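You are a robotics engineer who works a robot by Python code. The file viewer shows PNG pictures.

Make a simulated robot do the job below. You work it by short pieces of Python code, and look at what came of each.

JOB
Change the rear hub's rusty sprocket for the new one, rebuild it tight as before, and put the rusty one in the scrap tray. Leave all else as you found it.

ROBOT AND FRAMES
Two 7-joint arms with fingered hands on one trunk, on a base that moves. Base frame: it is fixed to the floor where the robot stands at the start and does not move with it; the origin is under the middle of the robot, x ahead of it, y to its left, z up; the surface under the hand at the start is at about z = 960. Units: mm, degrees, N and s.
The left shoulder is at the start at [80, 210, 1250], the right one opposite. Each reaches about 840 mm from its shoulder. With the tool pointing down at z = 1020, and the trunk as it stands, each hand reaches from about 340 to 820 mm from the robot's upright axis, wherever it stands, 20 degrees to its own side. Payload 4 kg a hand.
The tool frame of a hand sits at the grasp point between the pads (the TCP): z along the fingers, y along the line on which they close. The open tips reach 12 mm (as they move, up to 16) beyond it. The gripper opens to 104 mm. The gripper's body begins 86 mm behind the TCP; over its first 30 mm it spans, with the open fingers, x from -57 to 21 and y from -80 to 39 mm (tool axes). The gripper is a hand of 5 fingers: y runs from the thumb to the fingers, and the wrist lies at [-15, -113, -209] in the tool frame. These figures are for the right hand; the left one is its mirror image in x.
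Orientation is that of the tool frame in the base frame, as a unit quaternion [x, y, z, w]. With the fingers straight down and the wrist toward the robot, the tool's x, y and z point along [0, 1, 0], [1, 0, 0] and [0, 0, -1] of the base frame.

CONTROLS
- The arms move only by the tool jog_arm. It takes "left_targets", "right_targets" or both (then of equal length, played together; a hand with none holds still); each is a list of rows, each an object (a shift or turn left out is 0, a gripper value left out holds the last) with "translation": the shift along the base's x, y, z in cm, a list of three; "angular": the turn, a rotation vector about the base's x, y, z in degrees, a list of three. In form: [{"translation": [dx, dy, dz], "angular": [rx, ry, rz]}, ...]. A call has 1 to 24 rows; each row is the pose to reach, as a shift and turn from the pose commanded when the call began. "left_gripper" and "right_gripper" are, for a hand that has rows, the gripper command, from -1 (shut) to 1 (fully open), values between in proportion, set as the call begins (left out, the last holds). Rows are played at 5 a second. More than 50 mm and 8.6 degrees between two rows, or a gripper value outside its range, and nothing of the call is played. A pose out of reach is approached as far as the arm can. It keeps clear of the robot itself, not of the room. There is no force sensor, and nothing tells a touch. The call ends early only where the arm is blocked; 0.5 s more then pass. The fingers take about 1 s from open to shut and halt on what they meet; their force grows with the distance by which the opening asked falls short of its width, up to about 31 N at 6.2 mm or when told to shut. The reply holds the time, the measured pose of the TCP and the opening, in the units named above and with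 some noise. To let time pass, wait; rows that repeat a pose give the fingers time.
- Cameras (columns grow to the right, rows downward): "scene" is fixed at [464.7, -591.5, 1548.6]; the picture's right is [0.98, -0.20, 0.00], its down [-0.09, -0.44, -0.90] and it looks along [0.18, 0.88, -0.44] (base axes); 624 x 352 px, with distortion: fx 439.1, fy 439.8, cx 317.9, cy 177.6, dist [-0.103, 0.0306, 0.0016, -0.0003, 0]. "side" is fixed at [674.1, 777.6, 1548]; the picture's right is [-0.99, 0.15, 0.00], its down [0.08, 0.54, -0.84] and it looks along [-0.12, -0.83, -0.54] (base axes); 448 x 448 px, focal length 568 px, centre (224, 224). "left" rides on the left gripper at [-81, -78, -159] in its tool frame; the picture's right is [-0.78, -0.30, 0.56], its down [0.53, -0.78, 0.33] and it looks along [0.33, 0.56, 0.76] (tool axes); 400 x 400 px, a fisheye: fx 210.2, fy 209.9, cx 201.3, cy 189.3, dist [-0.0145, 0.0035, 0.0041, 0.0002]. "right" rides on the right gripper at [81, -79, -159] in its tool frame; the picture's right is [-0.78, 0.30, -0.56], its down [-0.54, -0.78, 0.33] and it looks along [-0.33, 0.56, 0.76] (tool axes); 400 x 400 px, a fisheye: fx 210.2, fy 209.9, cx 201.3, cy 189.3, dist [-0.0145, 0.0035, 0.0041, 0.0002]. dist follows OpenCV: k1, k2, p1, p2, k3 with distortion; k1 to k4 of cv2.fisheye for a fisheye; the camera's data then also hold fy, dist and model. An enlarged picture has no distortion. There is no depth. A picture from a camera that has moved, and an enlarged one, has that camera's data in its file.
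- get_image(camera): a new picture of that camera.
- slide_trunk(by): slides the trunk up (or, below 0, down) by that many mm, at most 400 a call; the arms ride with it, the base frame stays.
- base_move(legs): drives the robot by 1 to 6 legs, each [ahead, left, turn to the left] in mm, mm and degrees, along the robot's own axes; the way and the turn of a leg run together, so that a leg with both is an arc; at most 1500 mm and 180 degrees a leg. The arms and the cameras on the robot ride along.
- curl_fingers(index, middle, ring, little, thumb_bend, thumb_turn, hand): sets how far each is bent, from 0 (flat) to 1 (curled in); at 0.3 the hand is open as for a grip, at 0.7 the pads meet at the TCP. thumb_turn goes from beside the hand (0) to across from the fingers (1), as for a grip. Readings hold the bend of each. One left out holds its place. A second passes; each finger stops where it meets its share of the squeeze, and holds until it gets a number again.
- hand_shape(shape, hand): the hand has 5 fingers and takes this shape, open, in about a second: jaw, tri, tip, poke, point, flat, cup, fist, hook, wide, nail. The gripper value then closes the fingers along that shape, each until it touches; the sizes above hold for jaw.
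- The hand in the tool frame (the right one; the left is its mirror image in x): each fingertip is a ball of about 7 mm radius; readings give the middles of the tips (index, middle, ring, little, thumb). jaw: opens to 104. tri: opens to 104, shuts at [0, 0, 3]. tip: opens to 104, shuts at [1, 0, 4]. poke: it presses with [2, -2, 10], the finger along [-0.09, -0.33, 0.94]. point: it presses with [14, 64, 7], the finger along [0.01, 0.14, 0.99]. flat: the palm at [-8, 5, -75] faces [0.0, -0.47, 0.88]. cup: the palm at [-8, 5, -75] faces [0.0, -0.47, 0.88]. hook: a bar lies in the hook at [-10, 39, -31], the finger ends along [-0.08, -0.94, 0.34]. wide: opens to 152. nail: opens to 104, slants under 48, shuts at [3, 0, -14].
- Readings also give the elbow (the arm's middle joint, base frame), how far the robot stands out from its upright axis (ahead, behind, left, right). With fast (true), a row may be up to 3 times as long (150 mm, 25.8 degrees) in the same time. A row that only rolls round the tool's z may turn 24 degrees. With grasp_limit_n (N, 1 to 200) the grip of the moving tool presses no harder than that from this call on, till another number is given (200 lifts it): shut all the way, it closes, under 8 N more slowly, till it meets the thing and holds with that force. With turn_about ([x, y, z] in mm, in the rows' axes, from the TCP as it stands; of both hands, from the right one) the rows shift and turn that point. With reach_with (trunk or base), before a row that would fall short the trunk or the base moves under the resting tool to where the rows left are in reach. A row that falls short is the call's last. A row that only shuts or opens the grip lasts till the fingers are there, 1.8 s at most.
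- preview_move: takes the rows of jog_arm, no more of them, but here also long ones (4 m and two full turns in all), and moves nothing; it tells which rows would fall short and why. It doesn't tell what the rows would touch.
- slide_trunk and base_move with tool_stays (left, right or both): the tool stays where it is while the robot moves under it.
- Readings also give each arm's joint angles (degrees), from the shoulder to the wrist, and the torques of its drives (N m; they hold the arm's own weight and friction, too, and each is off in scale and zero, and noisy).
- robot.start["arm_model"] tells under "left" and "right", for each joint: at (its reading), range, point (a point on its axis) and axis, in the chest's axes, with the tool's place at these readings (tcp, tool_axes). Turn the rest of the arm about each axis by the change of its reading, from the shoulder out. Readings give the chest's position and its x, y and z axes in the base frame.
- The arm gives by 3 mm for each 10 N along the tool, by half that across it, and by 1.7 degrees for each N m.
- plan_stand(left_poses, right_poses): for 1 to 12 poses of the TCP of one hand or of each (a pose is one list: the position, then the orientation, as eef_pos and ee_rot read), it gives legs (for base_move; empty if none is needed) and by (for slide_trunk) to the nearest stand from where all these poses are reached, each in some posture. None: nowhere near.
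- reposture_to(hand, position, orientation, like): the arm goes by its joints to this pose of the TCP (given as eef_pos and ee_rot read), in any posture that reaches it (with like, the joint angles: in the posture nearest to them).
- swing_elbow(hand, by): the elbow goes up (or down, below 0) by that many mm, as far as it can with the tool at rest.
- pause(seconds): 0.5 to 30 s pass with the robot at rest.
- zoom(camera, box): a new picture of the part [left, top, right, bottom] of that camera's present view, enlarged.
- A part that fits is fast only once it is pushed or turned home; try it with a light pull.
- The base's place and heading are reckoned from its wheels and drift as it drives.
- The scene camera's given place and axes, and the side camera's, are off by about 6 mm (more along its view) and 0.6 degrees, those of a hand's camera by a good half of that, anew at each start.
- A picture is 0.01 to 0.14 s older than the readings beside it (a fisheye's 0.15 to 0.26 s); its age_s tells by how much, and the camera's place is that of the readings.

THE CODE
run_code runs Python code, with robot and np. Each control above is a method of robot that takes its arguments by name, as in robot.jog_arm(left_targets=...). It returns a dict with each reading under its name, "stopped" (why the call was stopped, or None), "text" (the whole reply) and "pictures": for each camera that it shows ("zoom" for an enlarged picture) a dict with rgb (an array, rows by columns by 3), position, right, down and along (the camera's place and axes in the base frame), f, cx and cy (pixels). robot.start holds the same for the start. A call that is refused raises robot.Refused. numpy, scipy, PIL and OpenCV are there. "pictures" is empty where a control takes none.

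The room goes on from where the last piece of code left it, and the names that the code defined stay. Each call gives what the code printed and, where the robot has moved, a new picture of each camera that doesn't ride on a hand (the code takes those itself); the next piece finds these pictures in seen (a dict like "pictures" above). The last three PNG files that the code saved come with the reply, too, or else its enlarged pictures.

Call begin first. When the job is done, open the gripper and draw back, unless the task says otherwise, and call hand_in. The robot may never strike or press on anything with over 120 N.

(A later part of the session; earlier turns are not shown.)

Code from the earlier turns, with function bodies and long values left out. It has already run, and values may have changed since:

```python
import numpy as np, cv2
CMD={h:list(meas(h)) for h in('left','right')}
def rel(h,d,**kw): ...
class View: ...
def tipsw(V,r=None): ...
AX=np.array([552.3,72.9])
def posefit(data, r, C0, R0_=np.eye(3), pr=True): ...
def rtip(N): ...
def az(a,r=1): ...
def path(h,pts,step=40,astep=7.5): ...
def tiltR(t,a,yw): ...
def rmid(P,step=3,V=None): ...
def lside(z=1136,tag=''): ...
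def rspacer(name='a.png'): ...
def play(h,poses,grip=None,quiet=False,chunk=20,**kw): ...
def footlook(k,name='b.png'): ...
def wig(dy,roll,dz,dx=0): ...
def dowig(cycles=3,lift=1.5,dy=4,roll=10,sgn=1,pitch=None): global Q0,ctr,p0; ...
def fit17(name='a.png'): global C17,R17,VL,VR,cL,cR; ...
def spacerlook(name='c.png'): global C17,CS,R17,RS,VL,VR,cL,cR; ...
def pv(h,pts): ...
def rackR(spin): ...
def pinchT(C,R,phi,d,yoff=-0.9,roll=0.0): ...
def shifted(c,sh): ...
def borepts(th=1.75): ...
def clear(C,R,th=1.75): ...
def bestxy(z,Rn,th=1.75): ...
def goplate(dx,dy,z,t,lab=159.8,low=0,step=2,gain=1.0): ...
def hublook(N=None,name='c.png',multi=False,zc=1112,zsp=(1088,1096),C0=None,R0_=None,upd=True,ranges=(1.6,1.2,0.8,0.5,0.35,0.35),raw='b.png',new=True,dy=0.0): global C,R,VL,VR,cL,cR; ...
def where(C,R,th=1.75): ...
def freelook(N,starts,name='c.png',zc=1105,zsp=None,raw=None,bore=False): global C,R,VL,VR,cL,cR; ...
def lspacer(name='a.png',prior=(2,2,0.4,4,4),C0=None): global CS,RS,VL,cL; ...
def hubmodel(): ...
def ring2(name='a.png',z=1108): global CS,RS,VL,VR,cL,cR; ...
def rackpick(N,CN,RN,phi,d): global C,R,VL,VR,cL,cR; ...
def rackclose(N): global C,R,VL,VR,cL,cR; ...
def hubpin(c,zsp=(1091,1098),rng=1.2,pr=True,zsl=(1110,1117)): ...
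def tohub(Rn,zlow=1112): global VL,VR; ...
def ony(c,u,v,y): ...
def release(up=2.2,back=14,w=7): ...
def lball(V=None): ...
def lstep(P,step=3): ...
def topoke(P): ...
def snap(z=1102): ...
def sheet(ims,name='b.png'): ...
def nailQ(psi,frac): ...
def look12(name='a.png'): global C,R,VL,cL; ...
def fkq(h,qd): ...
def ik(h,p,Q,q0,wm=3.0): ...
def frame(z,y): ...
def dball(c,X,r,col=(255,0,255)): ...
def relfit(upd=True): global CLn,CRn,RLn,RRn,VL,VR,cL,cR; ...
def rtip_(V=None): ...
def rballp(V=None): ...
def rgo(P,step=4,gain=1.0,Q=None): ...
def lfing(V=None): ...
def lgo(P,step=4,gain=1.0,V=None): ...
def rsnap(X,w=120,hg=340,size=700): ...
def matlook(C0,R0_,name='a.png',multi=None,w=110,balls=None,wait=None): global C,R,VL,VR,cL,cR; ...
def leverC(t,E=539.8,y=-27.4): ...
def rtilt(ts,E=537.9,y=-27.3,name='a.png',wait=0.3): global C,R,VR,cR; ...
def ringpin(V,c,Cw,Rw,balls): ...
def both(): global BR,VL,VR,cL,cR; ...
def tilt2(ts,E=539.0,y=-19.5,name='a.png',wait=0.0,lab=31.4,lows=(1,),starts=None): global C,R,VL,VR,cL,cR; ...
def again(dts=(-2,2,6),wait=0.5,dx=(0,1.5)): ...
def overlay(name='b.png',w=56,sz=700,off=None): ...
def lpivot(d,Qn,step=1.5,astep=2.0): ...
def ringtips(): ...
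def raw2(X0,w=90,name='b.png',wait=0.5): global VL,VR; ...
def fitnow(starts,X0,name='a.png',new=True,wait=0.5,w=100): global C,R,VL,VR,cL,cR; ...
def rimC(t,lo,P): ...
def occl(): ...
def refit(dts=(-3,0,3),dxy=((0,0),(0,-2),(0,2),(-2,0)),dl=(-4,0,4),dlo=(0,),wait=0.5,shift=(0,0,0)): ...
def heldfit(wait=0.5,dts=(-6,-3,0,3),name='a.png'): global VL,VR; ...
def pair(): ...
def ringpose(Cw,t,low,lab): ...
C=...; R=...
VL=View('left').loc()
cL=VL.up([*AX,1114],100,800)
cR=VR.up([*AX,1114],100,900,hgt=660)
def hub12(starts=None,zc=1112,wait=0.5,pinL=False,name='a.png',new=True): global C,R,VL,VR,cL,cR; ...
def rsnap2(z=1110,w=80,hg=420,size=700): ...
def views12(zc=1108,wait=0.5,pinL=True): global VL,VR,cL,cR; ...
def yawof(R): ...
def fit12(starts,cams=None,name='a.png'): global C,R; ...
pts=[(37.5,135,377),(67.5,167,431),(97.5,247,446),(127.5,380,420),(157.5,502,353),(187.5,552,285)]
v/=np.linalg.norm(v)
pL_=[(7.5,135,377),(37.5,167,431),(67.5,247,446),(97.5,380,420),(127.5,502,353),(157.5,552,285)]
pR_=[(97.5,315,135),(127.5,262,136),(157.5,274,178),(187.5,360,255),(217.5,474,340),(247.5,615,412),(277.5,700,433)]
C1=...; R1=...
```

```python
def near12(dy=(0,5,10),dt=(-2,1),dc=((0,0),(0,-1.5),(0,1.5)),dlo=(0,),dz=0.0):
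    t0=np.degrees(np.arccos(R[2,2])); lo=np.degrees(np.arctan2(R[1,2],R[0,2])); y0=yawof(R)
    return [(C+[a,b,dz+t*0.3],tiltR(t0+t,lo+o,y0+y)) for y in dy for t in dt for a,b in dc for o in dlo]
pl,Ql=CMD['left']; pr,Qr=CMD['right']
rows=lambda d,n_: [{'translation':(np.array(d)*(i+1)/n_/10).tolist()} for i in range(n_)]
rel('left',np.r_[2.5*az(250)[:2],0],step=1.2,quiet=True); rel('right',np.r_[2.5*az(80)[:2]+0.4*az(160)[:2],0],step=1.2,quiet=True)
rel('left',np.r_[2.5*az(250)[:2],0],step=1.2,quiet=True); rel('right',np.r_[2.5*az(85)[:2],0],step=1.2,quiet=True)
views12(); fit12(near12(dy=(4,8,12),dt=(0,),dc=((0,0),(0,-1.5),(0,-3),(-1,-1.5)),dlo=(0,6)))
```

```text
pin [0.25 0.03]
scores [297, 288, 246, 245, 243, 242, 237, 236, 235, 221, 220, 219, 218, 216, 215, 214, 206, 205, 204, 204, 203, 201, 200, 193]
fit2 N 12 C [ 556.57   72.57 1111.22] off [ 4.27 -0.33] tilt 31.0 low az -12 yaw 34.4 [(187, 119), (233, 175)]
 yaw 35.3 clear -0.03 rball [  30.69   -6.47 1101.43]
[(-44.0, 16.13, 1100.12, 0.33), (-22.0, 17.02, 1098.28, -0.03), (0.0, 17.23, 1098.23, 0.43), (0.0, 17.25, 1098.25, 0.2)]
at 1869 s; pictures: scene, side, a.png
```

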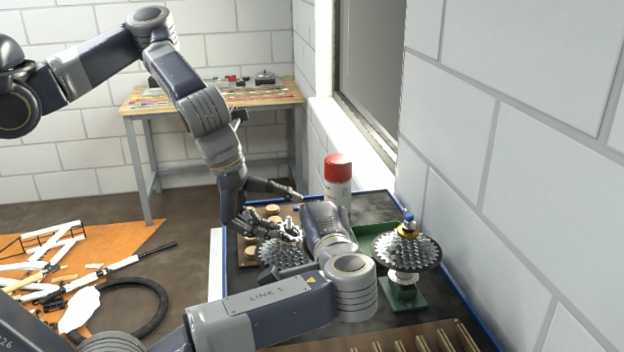

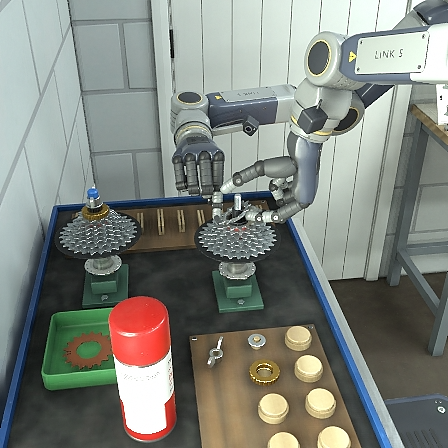

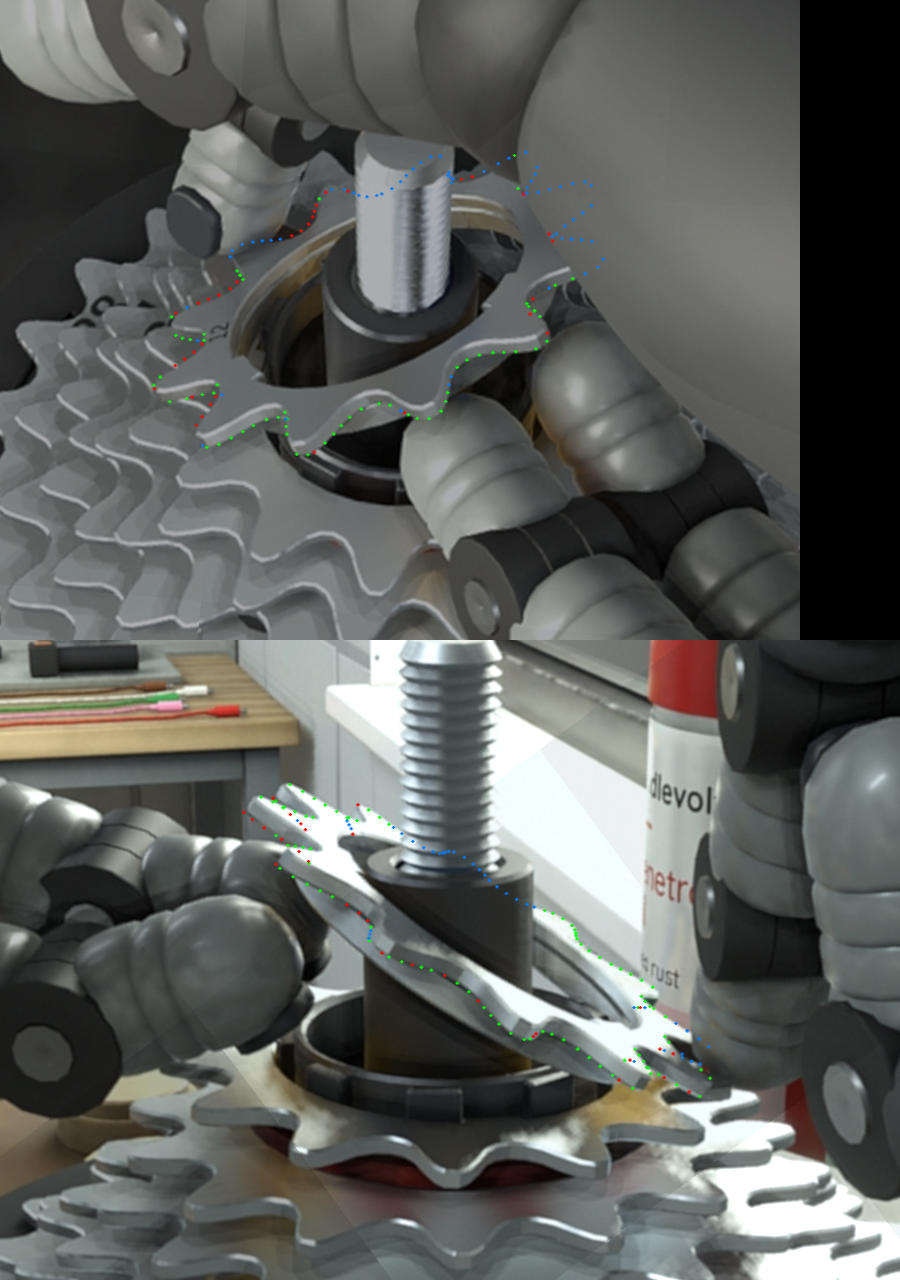

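```python
rel('right',np.r_[1.5*az(85)[:2]+0.3*az(-10)[:2],1.0],step=1.2,quiet=True); rel('left',np.r_[2.3*az(255)[:2]+0.6*az(168)[:2],-0.8],step=1.2,quiet=True)
views12(); fit12(near12(dy=(1,4,7),dt=(-2,0),dc=((0,0),(0,-1),(-1,-0.5)),dlo=(0,5))); print(tipsw(VL)[[0,1]]-[*AX,0])
```

```text
pin [0.25 0.14]
scores [297, 297, 266, 266, 266, 263, 263, 263, 262, 262, 261, 261, 260, 259, 259, 258, 258, 255, 251, 250, 248, 242, 242, 239, 237, 237, 235, 233, 228, 227, 207, 205, 198, 190, 173, 154]
fit2 N 12 C [ 555.84   71.94 1110.82] off [ 3.54 -0.96] tilt 28.2 low az -16 yaw 35.6 [(218, 132), (228, 158)]
 yaw 36.4 clear 0.07 rball [  31.28   -5.86 1102.6 ]
[(-40.0, 17.32, 1099.04, 0.34), (-21.0, 17.12, 1098.37, 0.07), (0.0, 17.21, 1098.61, 0.31), (0.0, 17.23, 1098.65, 0.18)]
[[ -17.07   10.46 1109.93]
 [ -24.75   -5.9  1108.97]]
at 1871 s; pictures: scene, side, a.png
```

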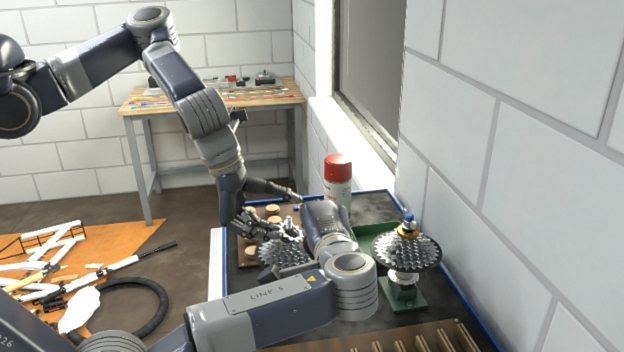

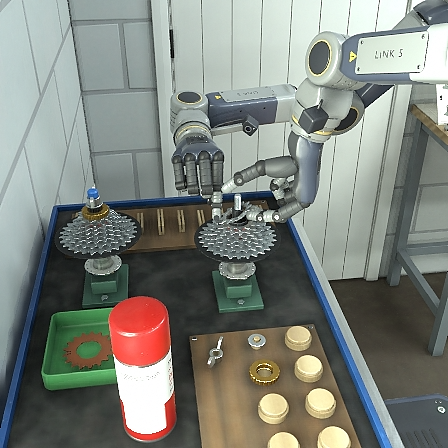

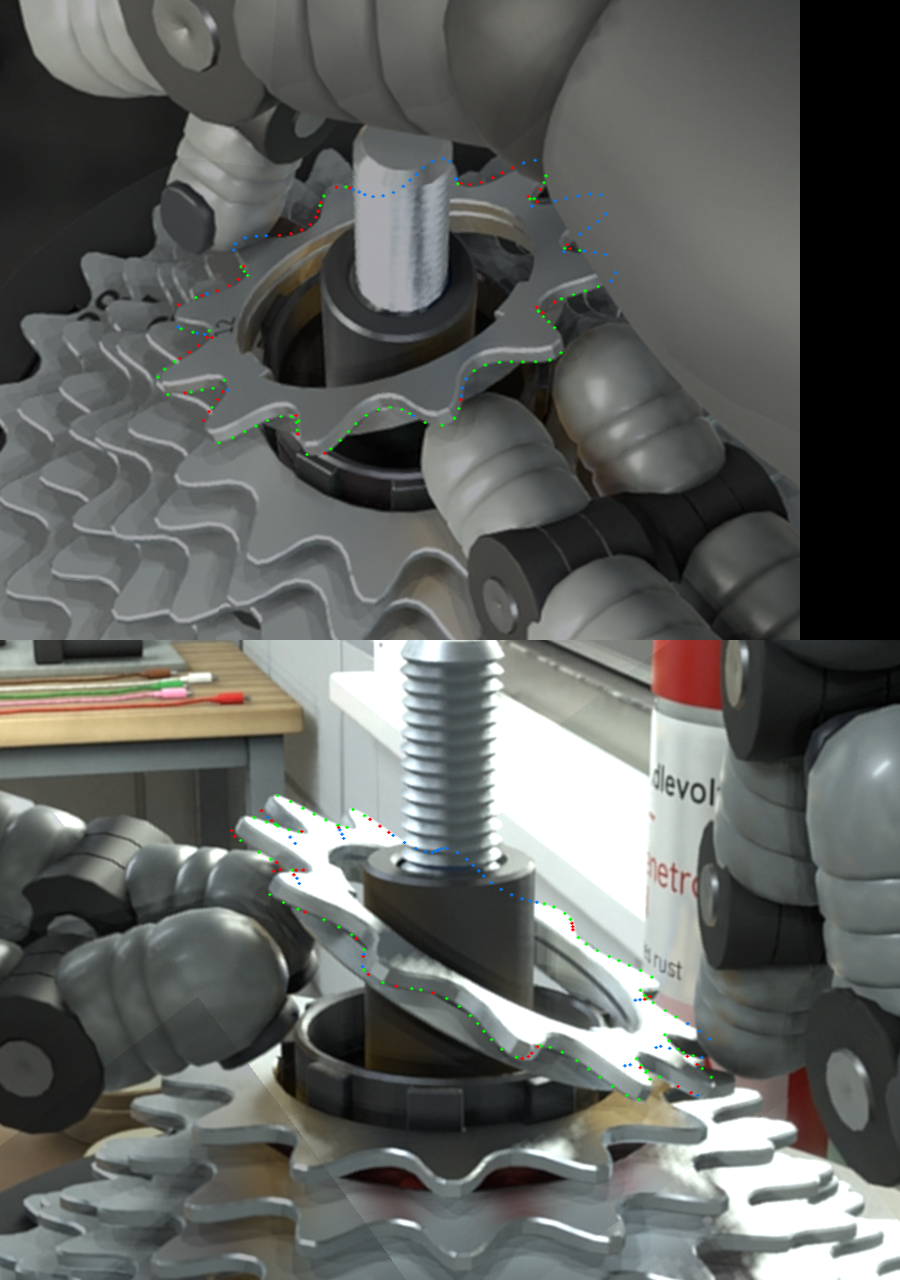

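```python
rel('left',np.r_[2.2*az(255)[:2]+2.5*az(168)[:2],-0.8],step=1.2,quiet=True); ims=[rsnap2(1106)]
rel('left',np.r_[0.5*az(255)[:2]+3.5*az(170)[:2],-2.0],step=1.2,quiet=True); ims.append(rsnap2(1106)); sheet(ims,'b.png')
views12(wait=0); fit12([(np.array([*(AX+o*az(-15)[:2]+l*az(75)[:2]),1101.2+20.5*np.sin(np.radians(t))]),tiltR(t,lo,yw)) for t in (14,18,22) for o in (1,2.5) for l in (-1.2,0) for lo,yw in ((-14,37),(-14,41))]); print(tipsw(VL)[[0,1]]-[*AX,0])
```

```text
pin [ 0.25 -0.08]
scores [340, 339, 221, 219, 217, 214, 213, 207, 202, 198, 198, 195, 190, 183, 176, 174, 168, 166, 163, 161, 161, 155, 145, 143]
fit2 N 12 C [ 555.     72.15 1109.7 ] off [ 2.7  -0.75] tilt 25.5 low az -20 yaw 36.0 [(262, 208), (232, 129)]
 yaw 36.6 clear -0.24 rball [  31.27   -5.91 1102.51]
[(-62.0, 16.12, 1100.26, -0.24), (-44.0, 15.86, 1099.03, 0.06), (-23.0, 16.81, 1097.9, -0.24), (1.0, 17.04, 1098.31, -0.01)]
[[ -23.24    7.86 1107.11]
 [ -30.92   -8.5  1106.16]]
at 1874 s; pictures: scene, side, b.png, a.png
```

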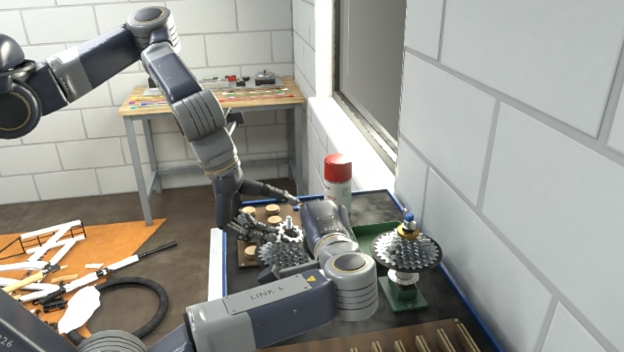

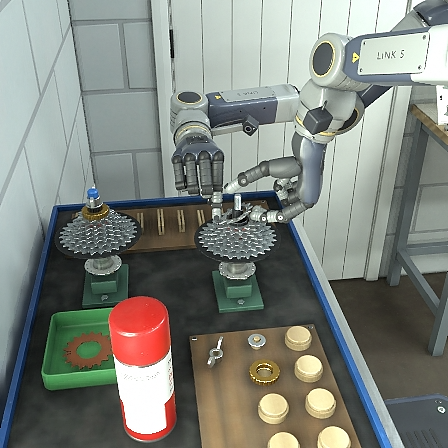

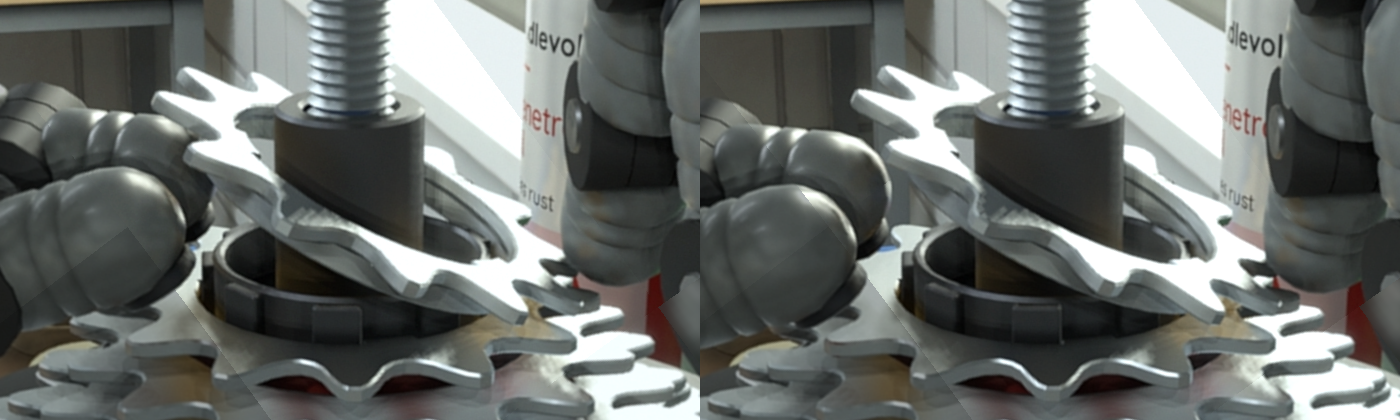

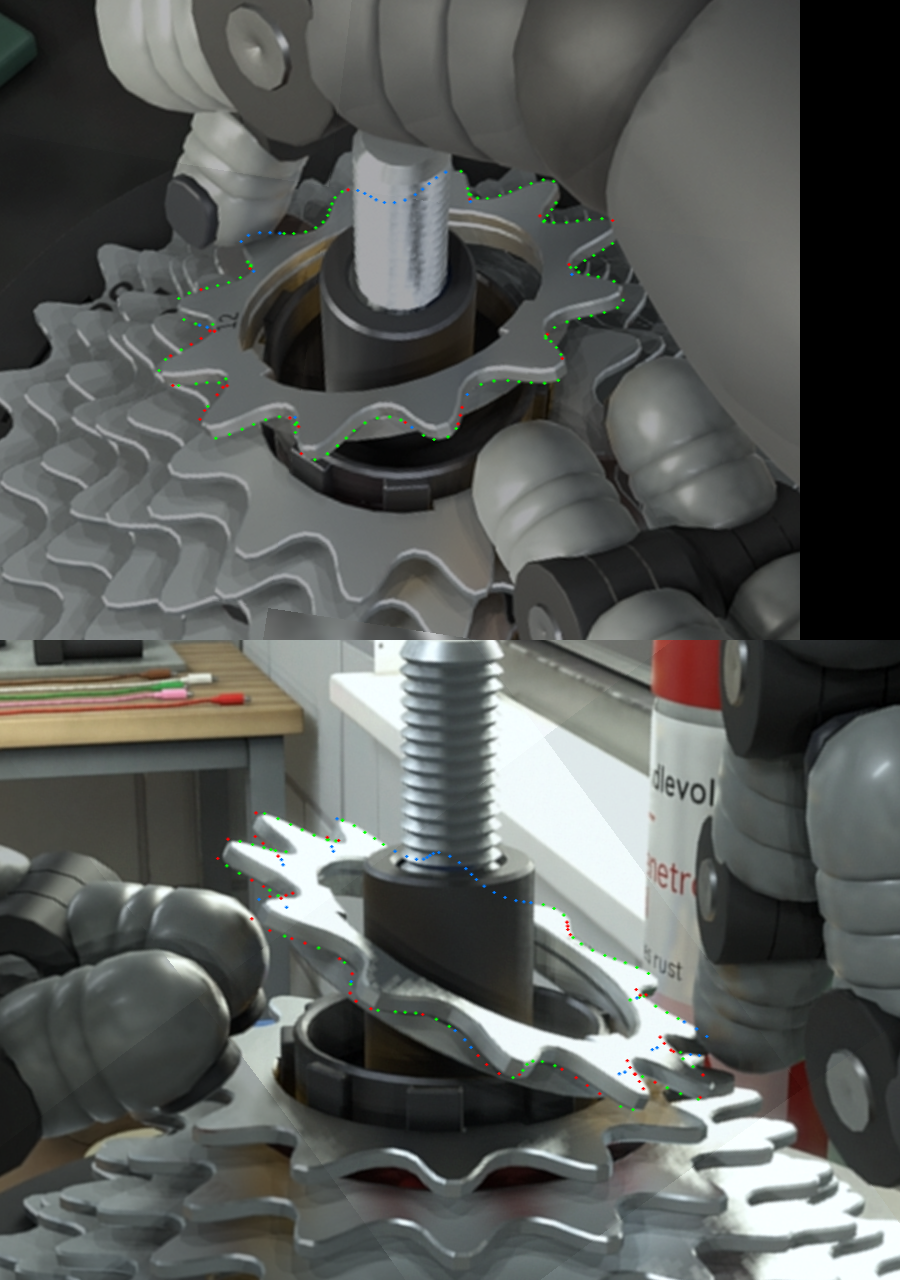

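```python
ims=[]
rel('right',np.r_[1.8*az(82)[:2]+0.3*az(170)[:2],-0.3],step=1.2,quiet=True); ims.append(rsnap2(1106))
rel('right',np.r_[1.8*az(85)[:2],0],step=1.2,quiet=True); ims.append(rsnap2(1106)); sheet(ims,'b.png')
def S12(ts,offs=(1,2.5),yws=(37,41),lo=-16,ls=(-0.7,0.3)): return [(np.array([*(AX+o*az(lo)[:2]+l*az(lo+90)[:2]),1101.2+20.5*np.sin(np.radians(t))]),tiltR(t,lo,yw)) for t in ts for o in offs for l in ls for yw in yws]
views12(wait=0); fit12(S12((6,21,25),offs=(0.5,2.6)))
```

```text
pin [ 0.03 -0.14]
scores [360, 359, 288, 280, 279, 279, 252, 251, 248, 234, 224, 215, 212, 200, 191, 189, 181, 176, 174, 174, 172, 170, 170, 144]
fit2 N 12 C [ 554.53   70.8  1107.91] off [ 2.23 -2.1 ] tilt 18.8 low az -11 yaw 42.4 [(212, 162), (219, 201)]
 yaw 42.8 clear -0.09 rball [  32.16   -2.19 1102.02]
[(18.0, 17.13, 1098.77, 0.08), (42.0, 16.72, 1100.41, -0.09)]
at 1877 s; pictures: scene, side, b.png, a.png
```

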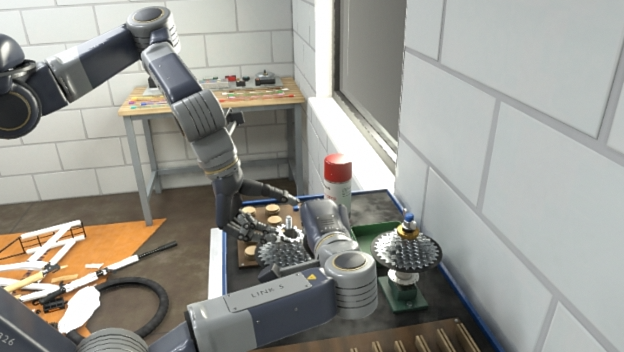

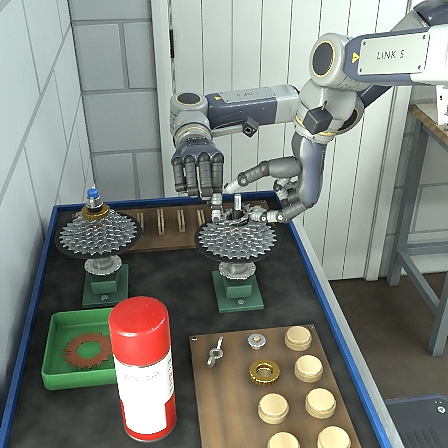

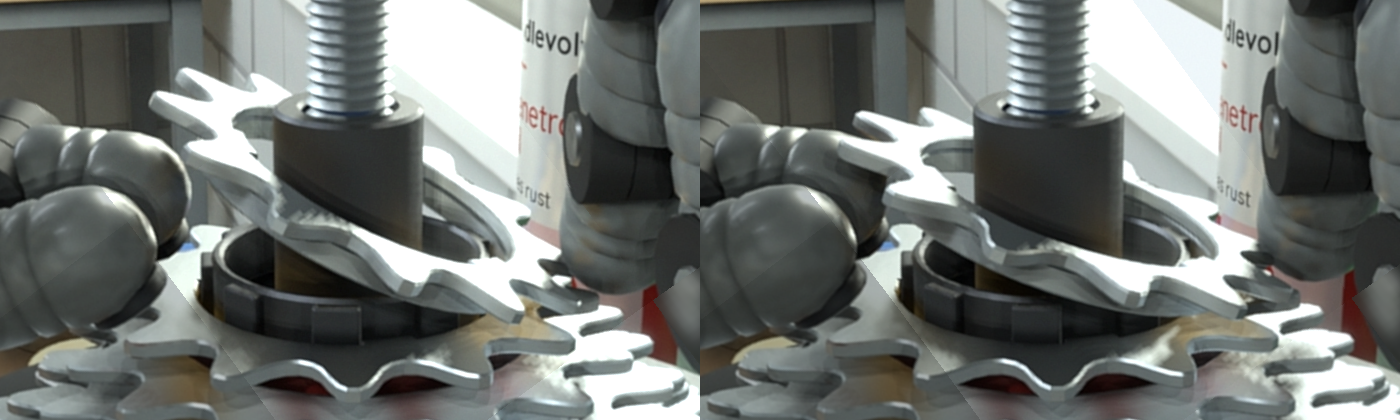

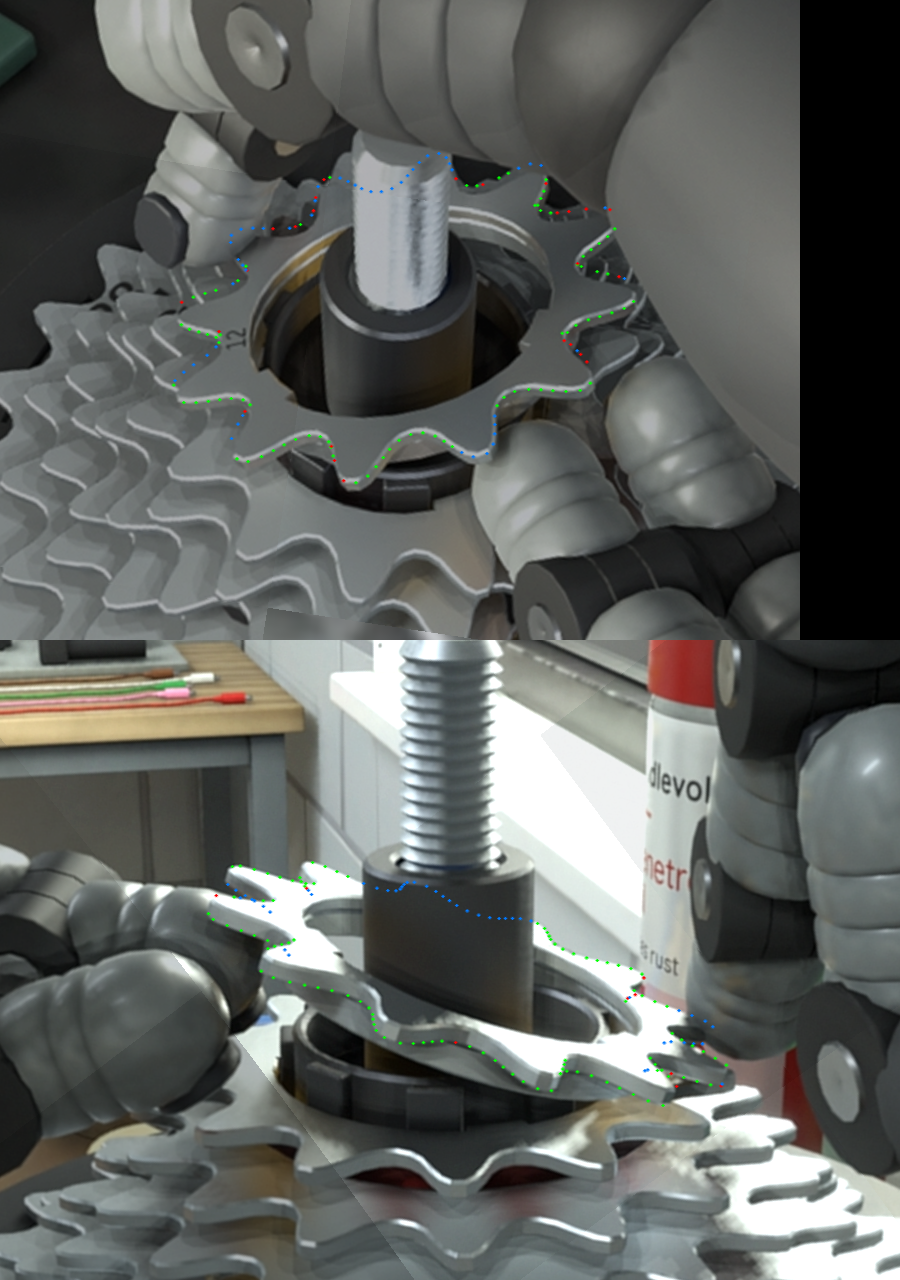

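```python
rel('left',np.r_[2.6*az(78)[:2],0],step=1.2,quiet=True)
views12(); fit12(S12((16,19),offs=(1.5,2.5),ls=(-1.5,-0.3),yws=(39,42),lo=-12)); print(tipsw(VL)[[0,1]]-[*AX,0])
```

```text
pin [ 0.2  -0.08]
scores [313, 311, 311, 307, 306, 306, 306, 304, 303, 302, 296, 229, 191, 184, 181, 179]
fit2 N 12 C [ 554.66   70.56 1107.72] off [ 2.36 -2.34] tilt 18.7 low az -12 yaw 43.1 [(180, 132), (217, 173)]
 yaw 43.5 clear -0.07 rball [  32.     -2.14 1102.  ]
[(18.0, 17.21, 1098.75, 0.16), (39.0, 16.74, 1100.26, 0.34), (41.0, 16.7, 1100.43, -0.07)]
[[ -22.13   10.74 1106.95]
 [ -29.82   -5.62 1105.99]]
at 1879 s; pictures: scene, side, a.png
```

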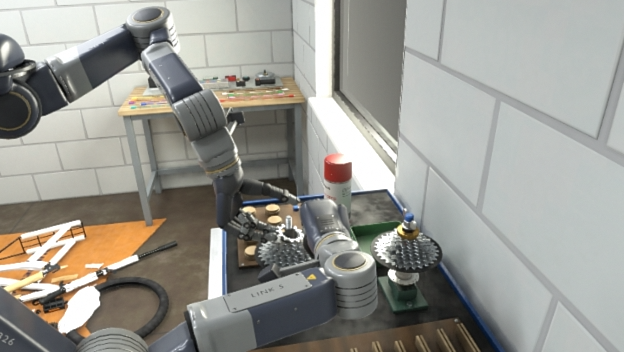

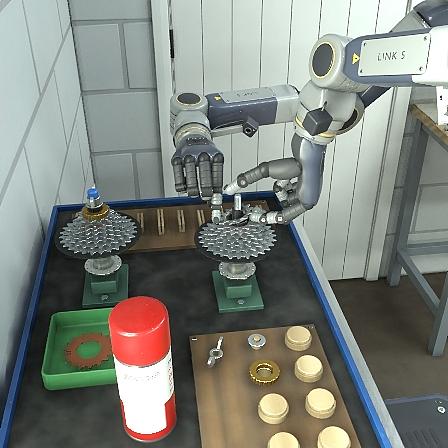

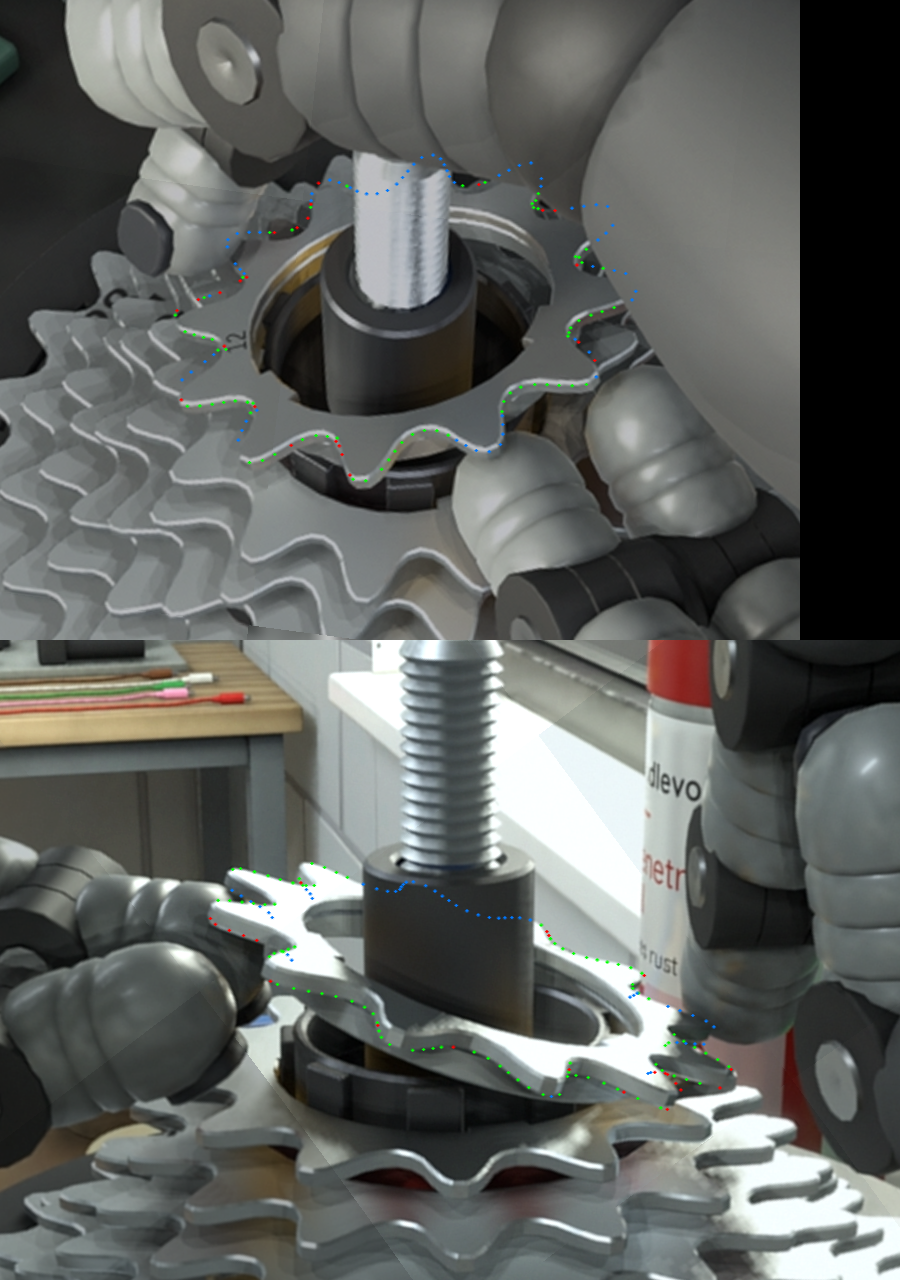

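```python
def pol(a,r,z): return np.array([*(AX+r*az(a)[:2]),z])
def raround(pts,step=4):
    B=rballp(); c0,Qr=CMD['right']; play('right',path('right',[(c0+np.array(P)-B,Qr) for P in pts],step=step),quiet=True)
raround([pol(-4,35,1104.5),pol(-10,40,1105),pol(-40,41,1104.5),pol(-72,40,1103.6)])
views12(); fit12(S12((8,13,18),offs=(1.5,3),ls=(-2,-0.8),yws=(43,),lo=-15)); print(tipsw(VL)[[0,1]]-[*AX,0])
```

```text
pin [ 0.2  -0.14]
scores [189, 184, 180, 177, 166, 162, 162, 156, 156, 155, 153, 149]
fit2 N 12 C [ 555.09   70.51 1107.38] off [ 2.79 -2.39] tilt 18.2 low az -23 yaw 40.9 [(208, 133), (152, 76)]
 yaw 41.2 clear 0.46 rball [  11.34  -37.71 1103.32]
[]
[[ -22.13   10.67 1106.86]
 [ -29.81   -5.69 1105.89]]
at 1883 s; pictures: scene, side, a.png
```

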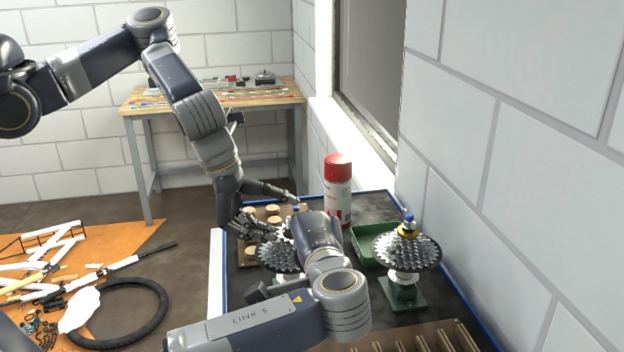

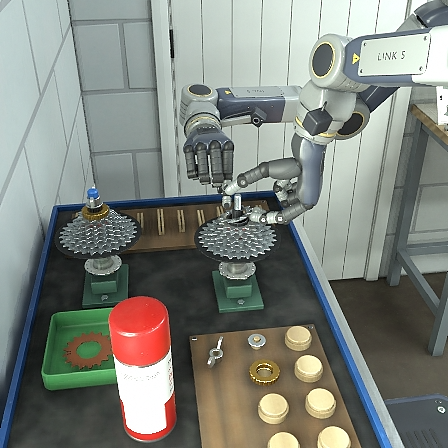

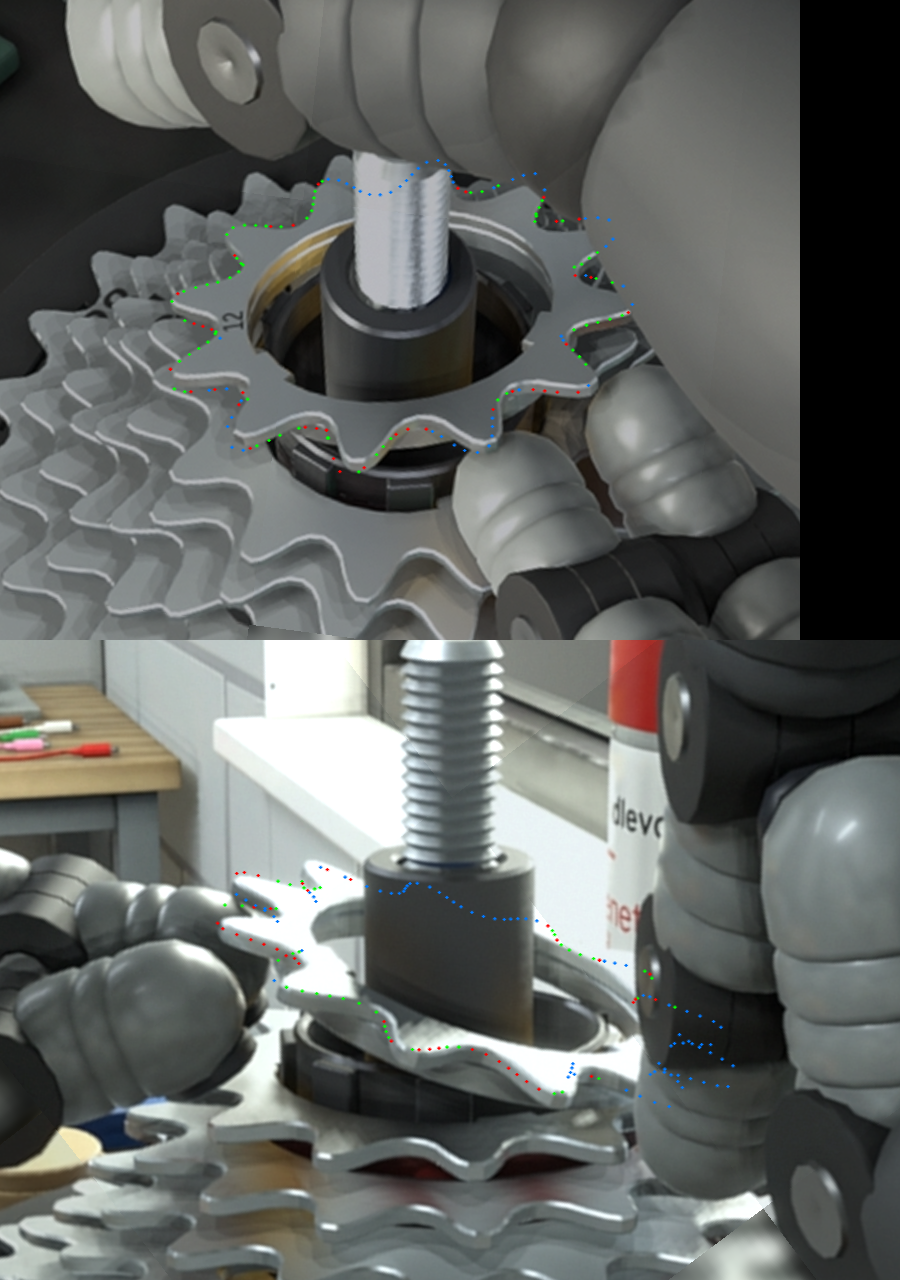

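```python
def lsnap(z=1104,w=80,size=600,hg=420):
    V=View('left').loc(False); return V.up([*AX,z],w,size,hgt=hg)['rgb']
ims=[]; u=az(108)
rel('right',u*3.2+[0,0,-1.3],step=1.6,quiet=True); ims.append(lsnap())
for k in range(2):
    rel('right',u*1.3,step=1.6,quiet=True); ims.append(lsnap())
sheet(ims,'b.png')
views12(wait=0); fit12(S12((14,17,20),offs=(1.5,3),ls=(-1.2,0.2),yws=(37,41),lo=-22))
```

```text
pin [ 0.25 -0.14]
scores [290, 290, 289, 289, 287, 286, 247, 245, 236, 235, 235, 229, 182, 176, 175, 170, 165, 164, 164, 160, 160, 160, 142, 137]
fit2 N 12 C [ 555.81   71.96 1106.96] off [ 3.51 -0.94] tilt 17.8 low az -33 yaw 39.5 [(246, 206), (139, 82)]
 yaw 39.8 clear 0.55 rball [   9.65  -32.14 1103.34]
[]
at 1887 s; pictures: scene, side, b.png, a.png
```

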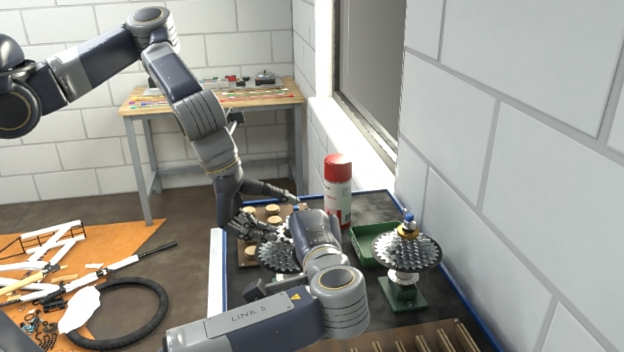

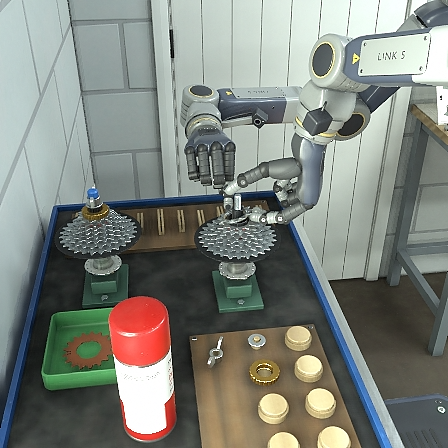

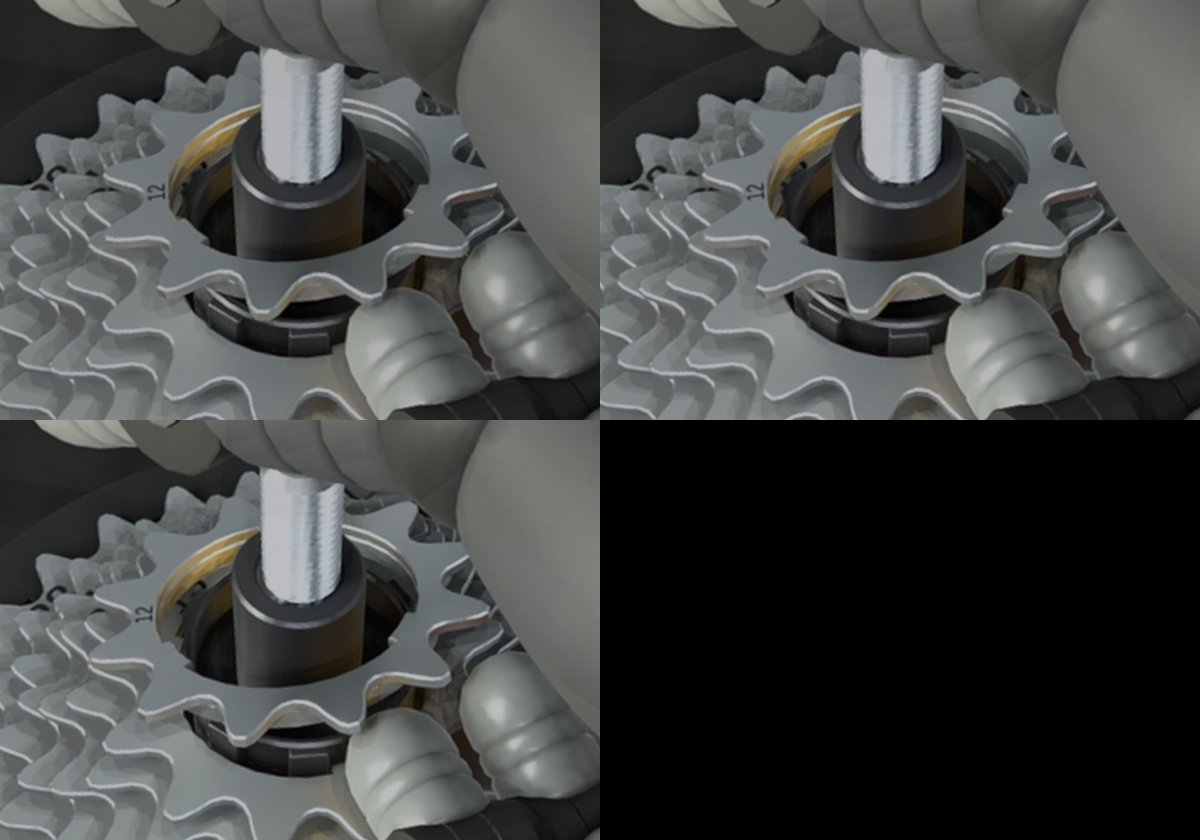

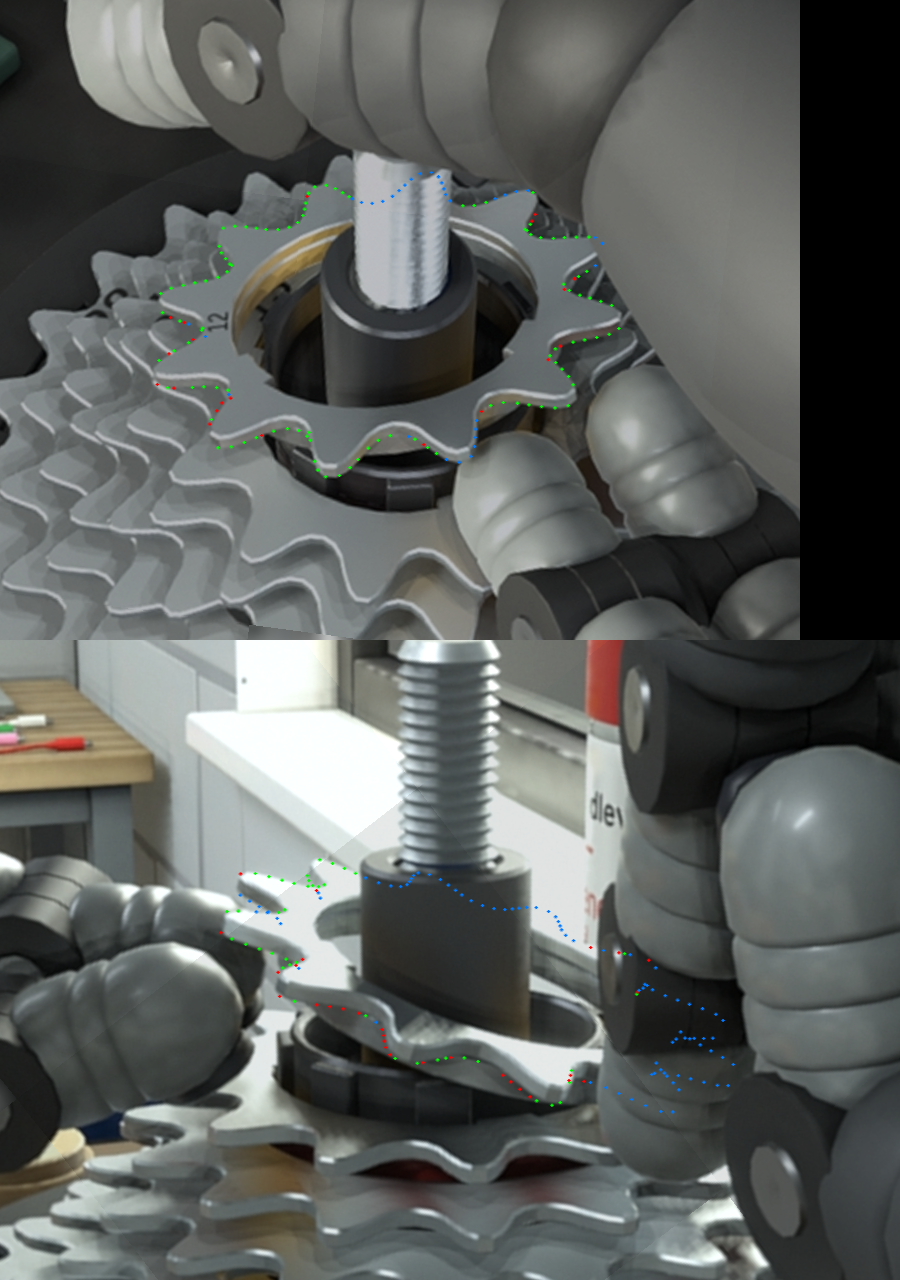

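```python
rel('right',u*-1.0+[0,0,0],quiet=True)
rel('left',np.r_[4*az(160)[:2],-0.5],step=1.0,quiet=True); ims=[lsnap()]
rel('left',np.r_[8*az(160)[:2],2],step=2,quiet=True); ims.append(lsnap()); sheet(ims,'b.png')
views12(wait=0); fit12(S12((0,4,7),offs=(0,1.5,3),ls=(-0.3,1),yws=(39.5,),lo=0))
```

```text
pin [ 0.14 -0.14]
scores [273, 191, 176, 171, 165, 163, 157, 157, 155, 154, 153, 151, 142, 141, 140, 138, 135, 133]
fit2 N 12 C [ 557.07   72.09 1104.43] off [ 4.77 -0.81] tilt 8.3 low az -22 yaw 42.0 [(222, 141), (148, 116)]
 yaw 42.0 clear -0.35 rball [   9.86  -33.06 1103.06]
[(-121.0, 15.64, 1100.8, -0.16), (-105.0, 16.7, 1100.15, -0.35), (80.0, 17.37, 1100.95, 0.45)]
at 1891 s; pictures: scene, side, b.png, a.png
```

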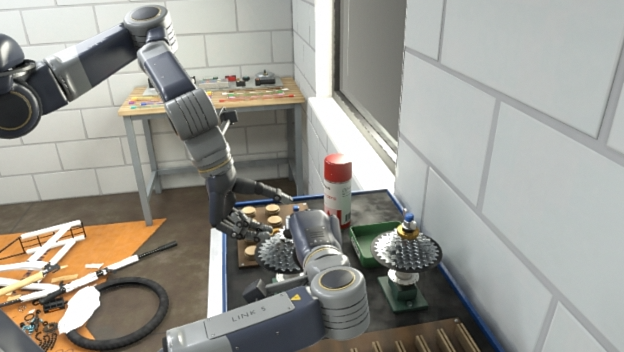

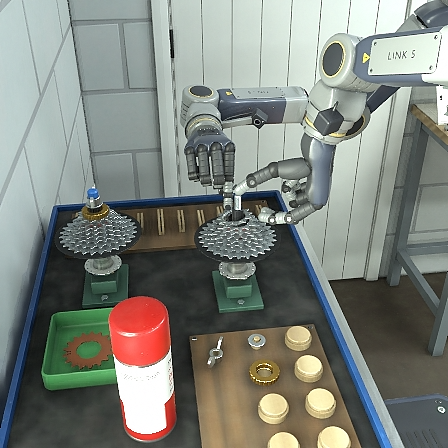

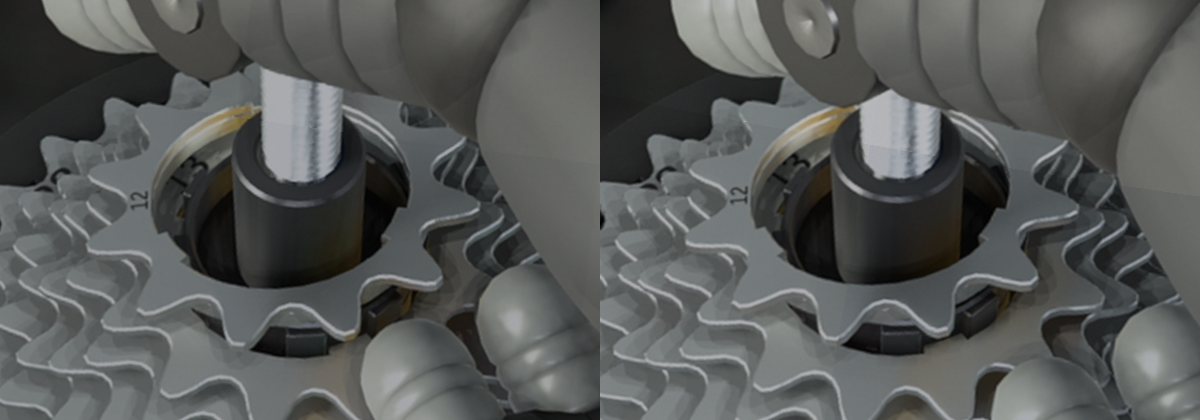

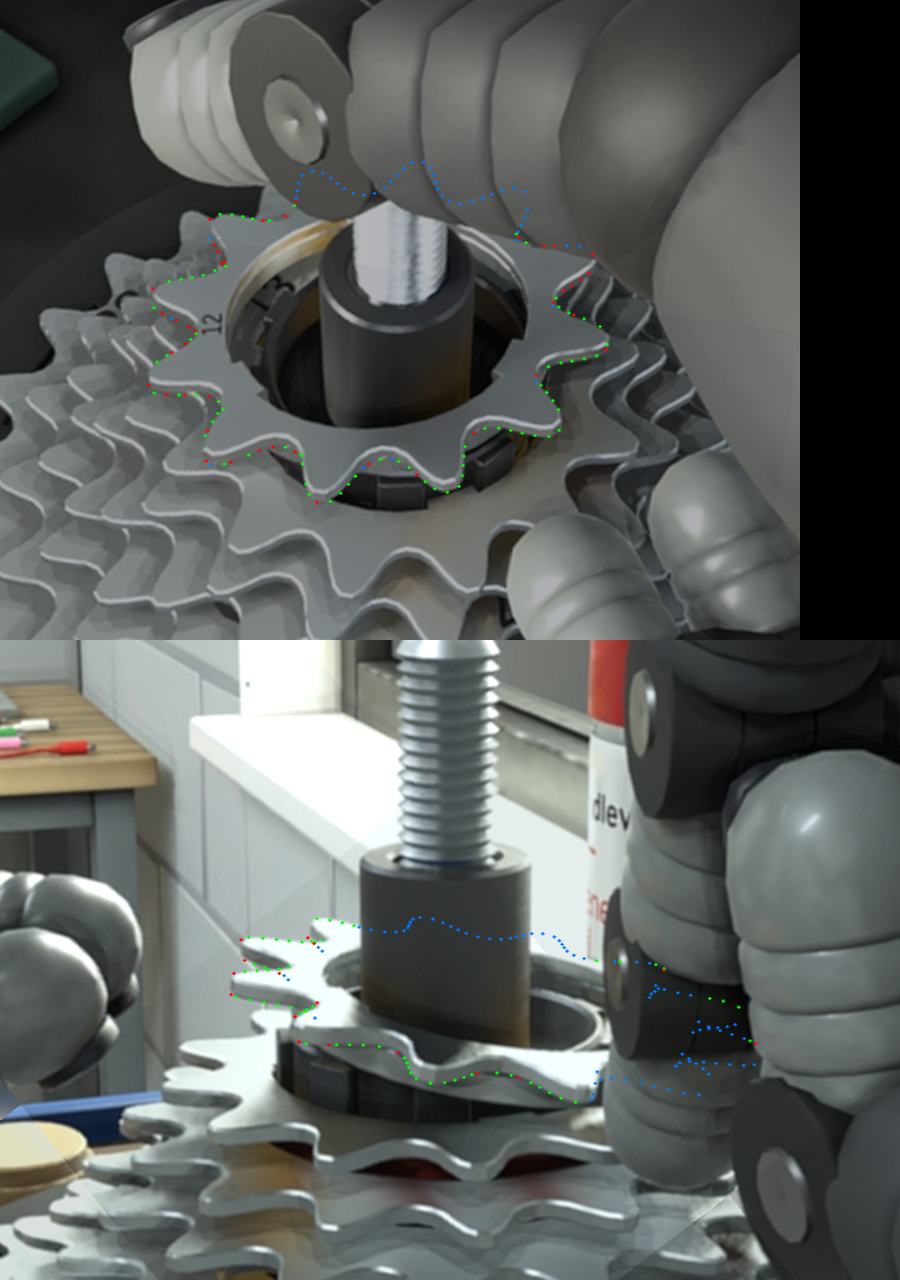

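```python
raround([pol(-72,40,1103),pol(-40,43,1103),pol(-9,42,1102.3)]); rgo(pol(-9,38.5,1102.0),step=2)
u=az(171); ims=[]
for k in range(3):
    rel('right',u*1.6,step=1.6,quiet=True); ims.append(lsnap())
views12(wait=0); ims.append(cv2.resize(cR['rgb'],(600,420))); sheet(ims,'b.png')
fit12(S12((0,4,8),offs=(0.3,1.5,2.7),ls=(-0.6,0.6),yws=(41,),lo=-10))
```

```text
rball [ 594.37   65.78 1102.34] e [-4.04  1.09 -0.34]
 pin [ 0.14 -0.08]
scores [373, 371, 371, 371, 371, 371, 263, 248, 243, 237, 233, 232, 219, 219, 217, 215, 213, 209]
fit2 N 12 C [ 554.17   73.4  1103.89] off [1.87 0.5 ] tilt 7.0 low az 1 yaw 38.6 [(220, 155), (243, 215)]
 yaw 38.6 clear -0.28 rball [  34.06   -5.   1101.59]
[(-162.0, 15.04, 1101.2, 0.2), (-159.0, 16.24, 1101.3, 0.44), (-120.0, 16.6, 1100.49, 0.39), (-110.0, 16.77, 1100.19, -0.28), (-79.0, 17.44, 1099.1, 0.39), (-40.0, 17.12, 1097.86, 0.41), (-38.0, 17.16, 1097.81, 0.11), (119.0, 17.43, 1100.46, 0.38), (127.0, 17.25, 1100.67, 0.2), (177.0, 15.13, 1101.28, 0.28)]
at 1899 s; pictures: scene, side, b.png, a.png
```

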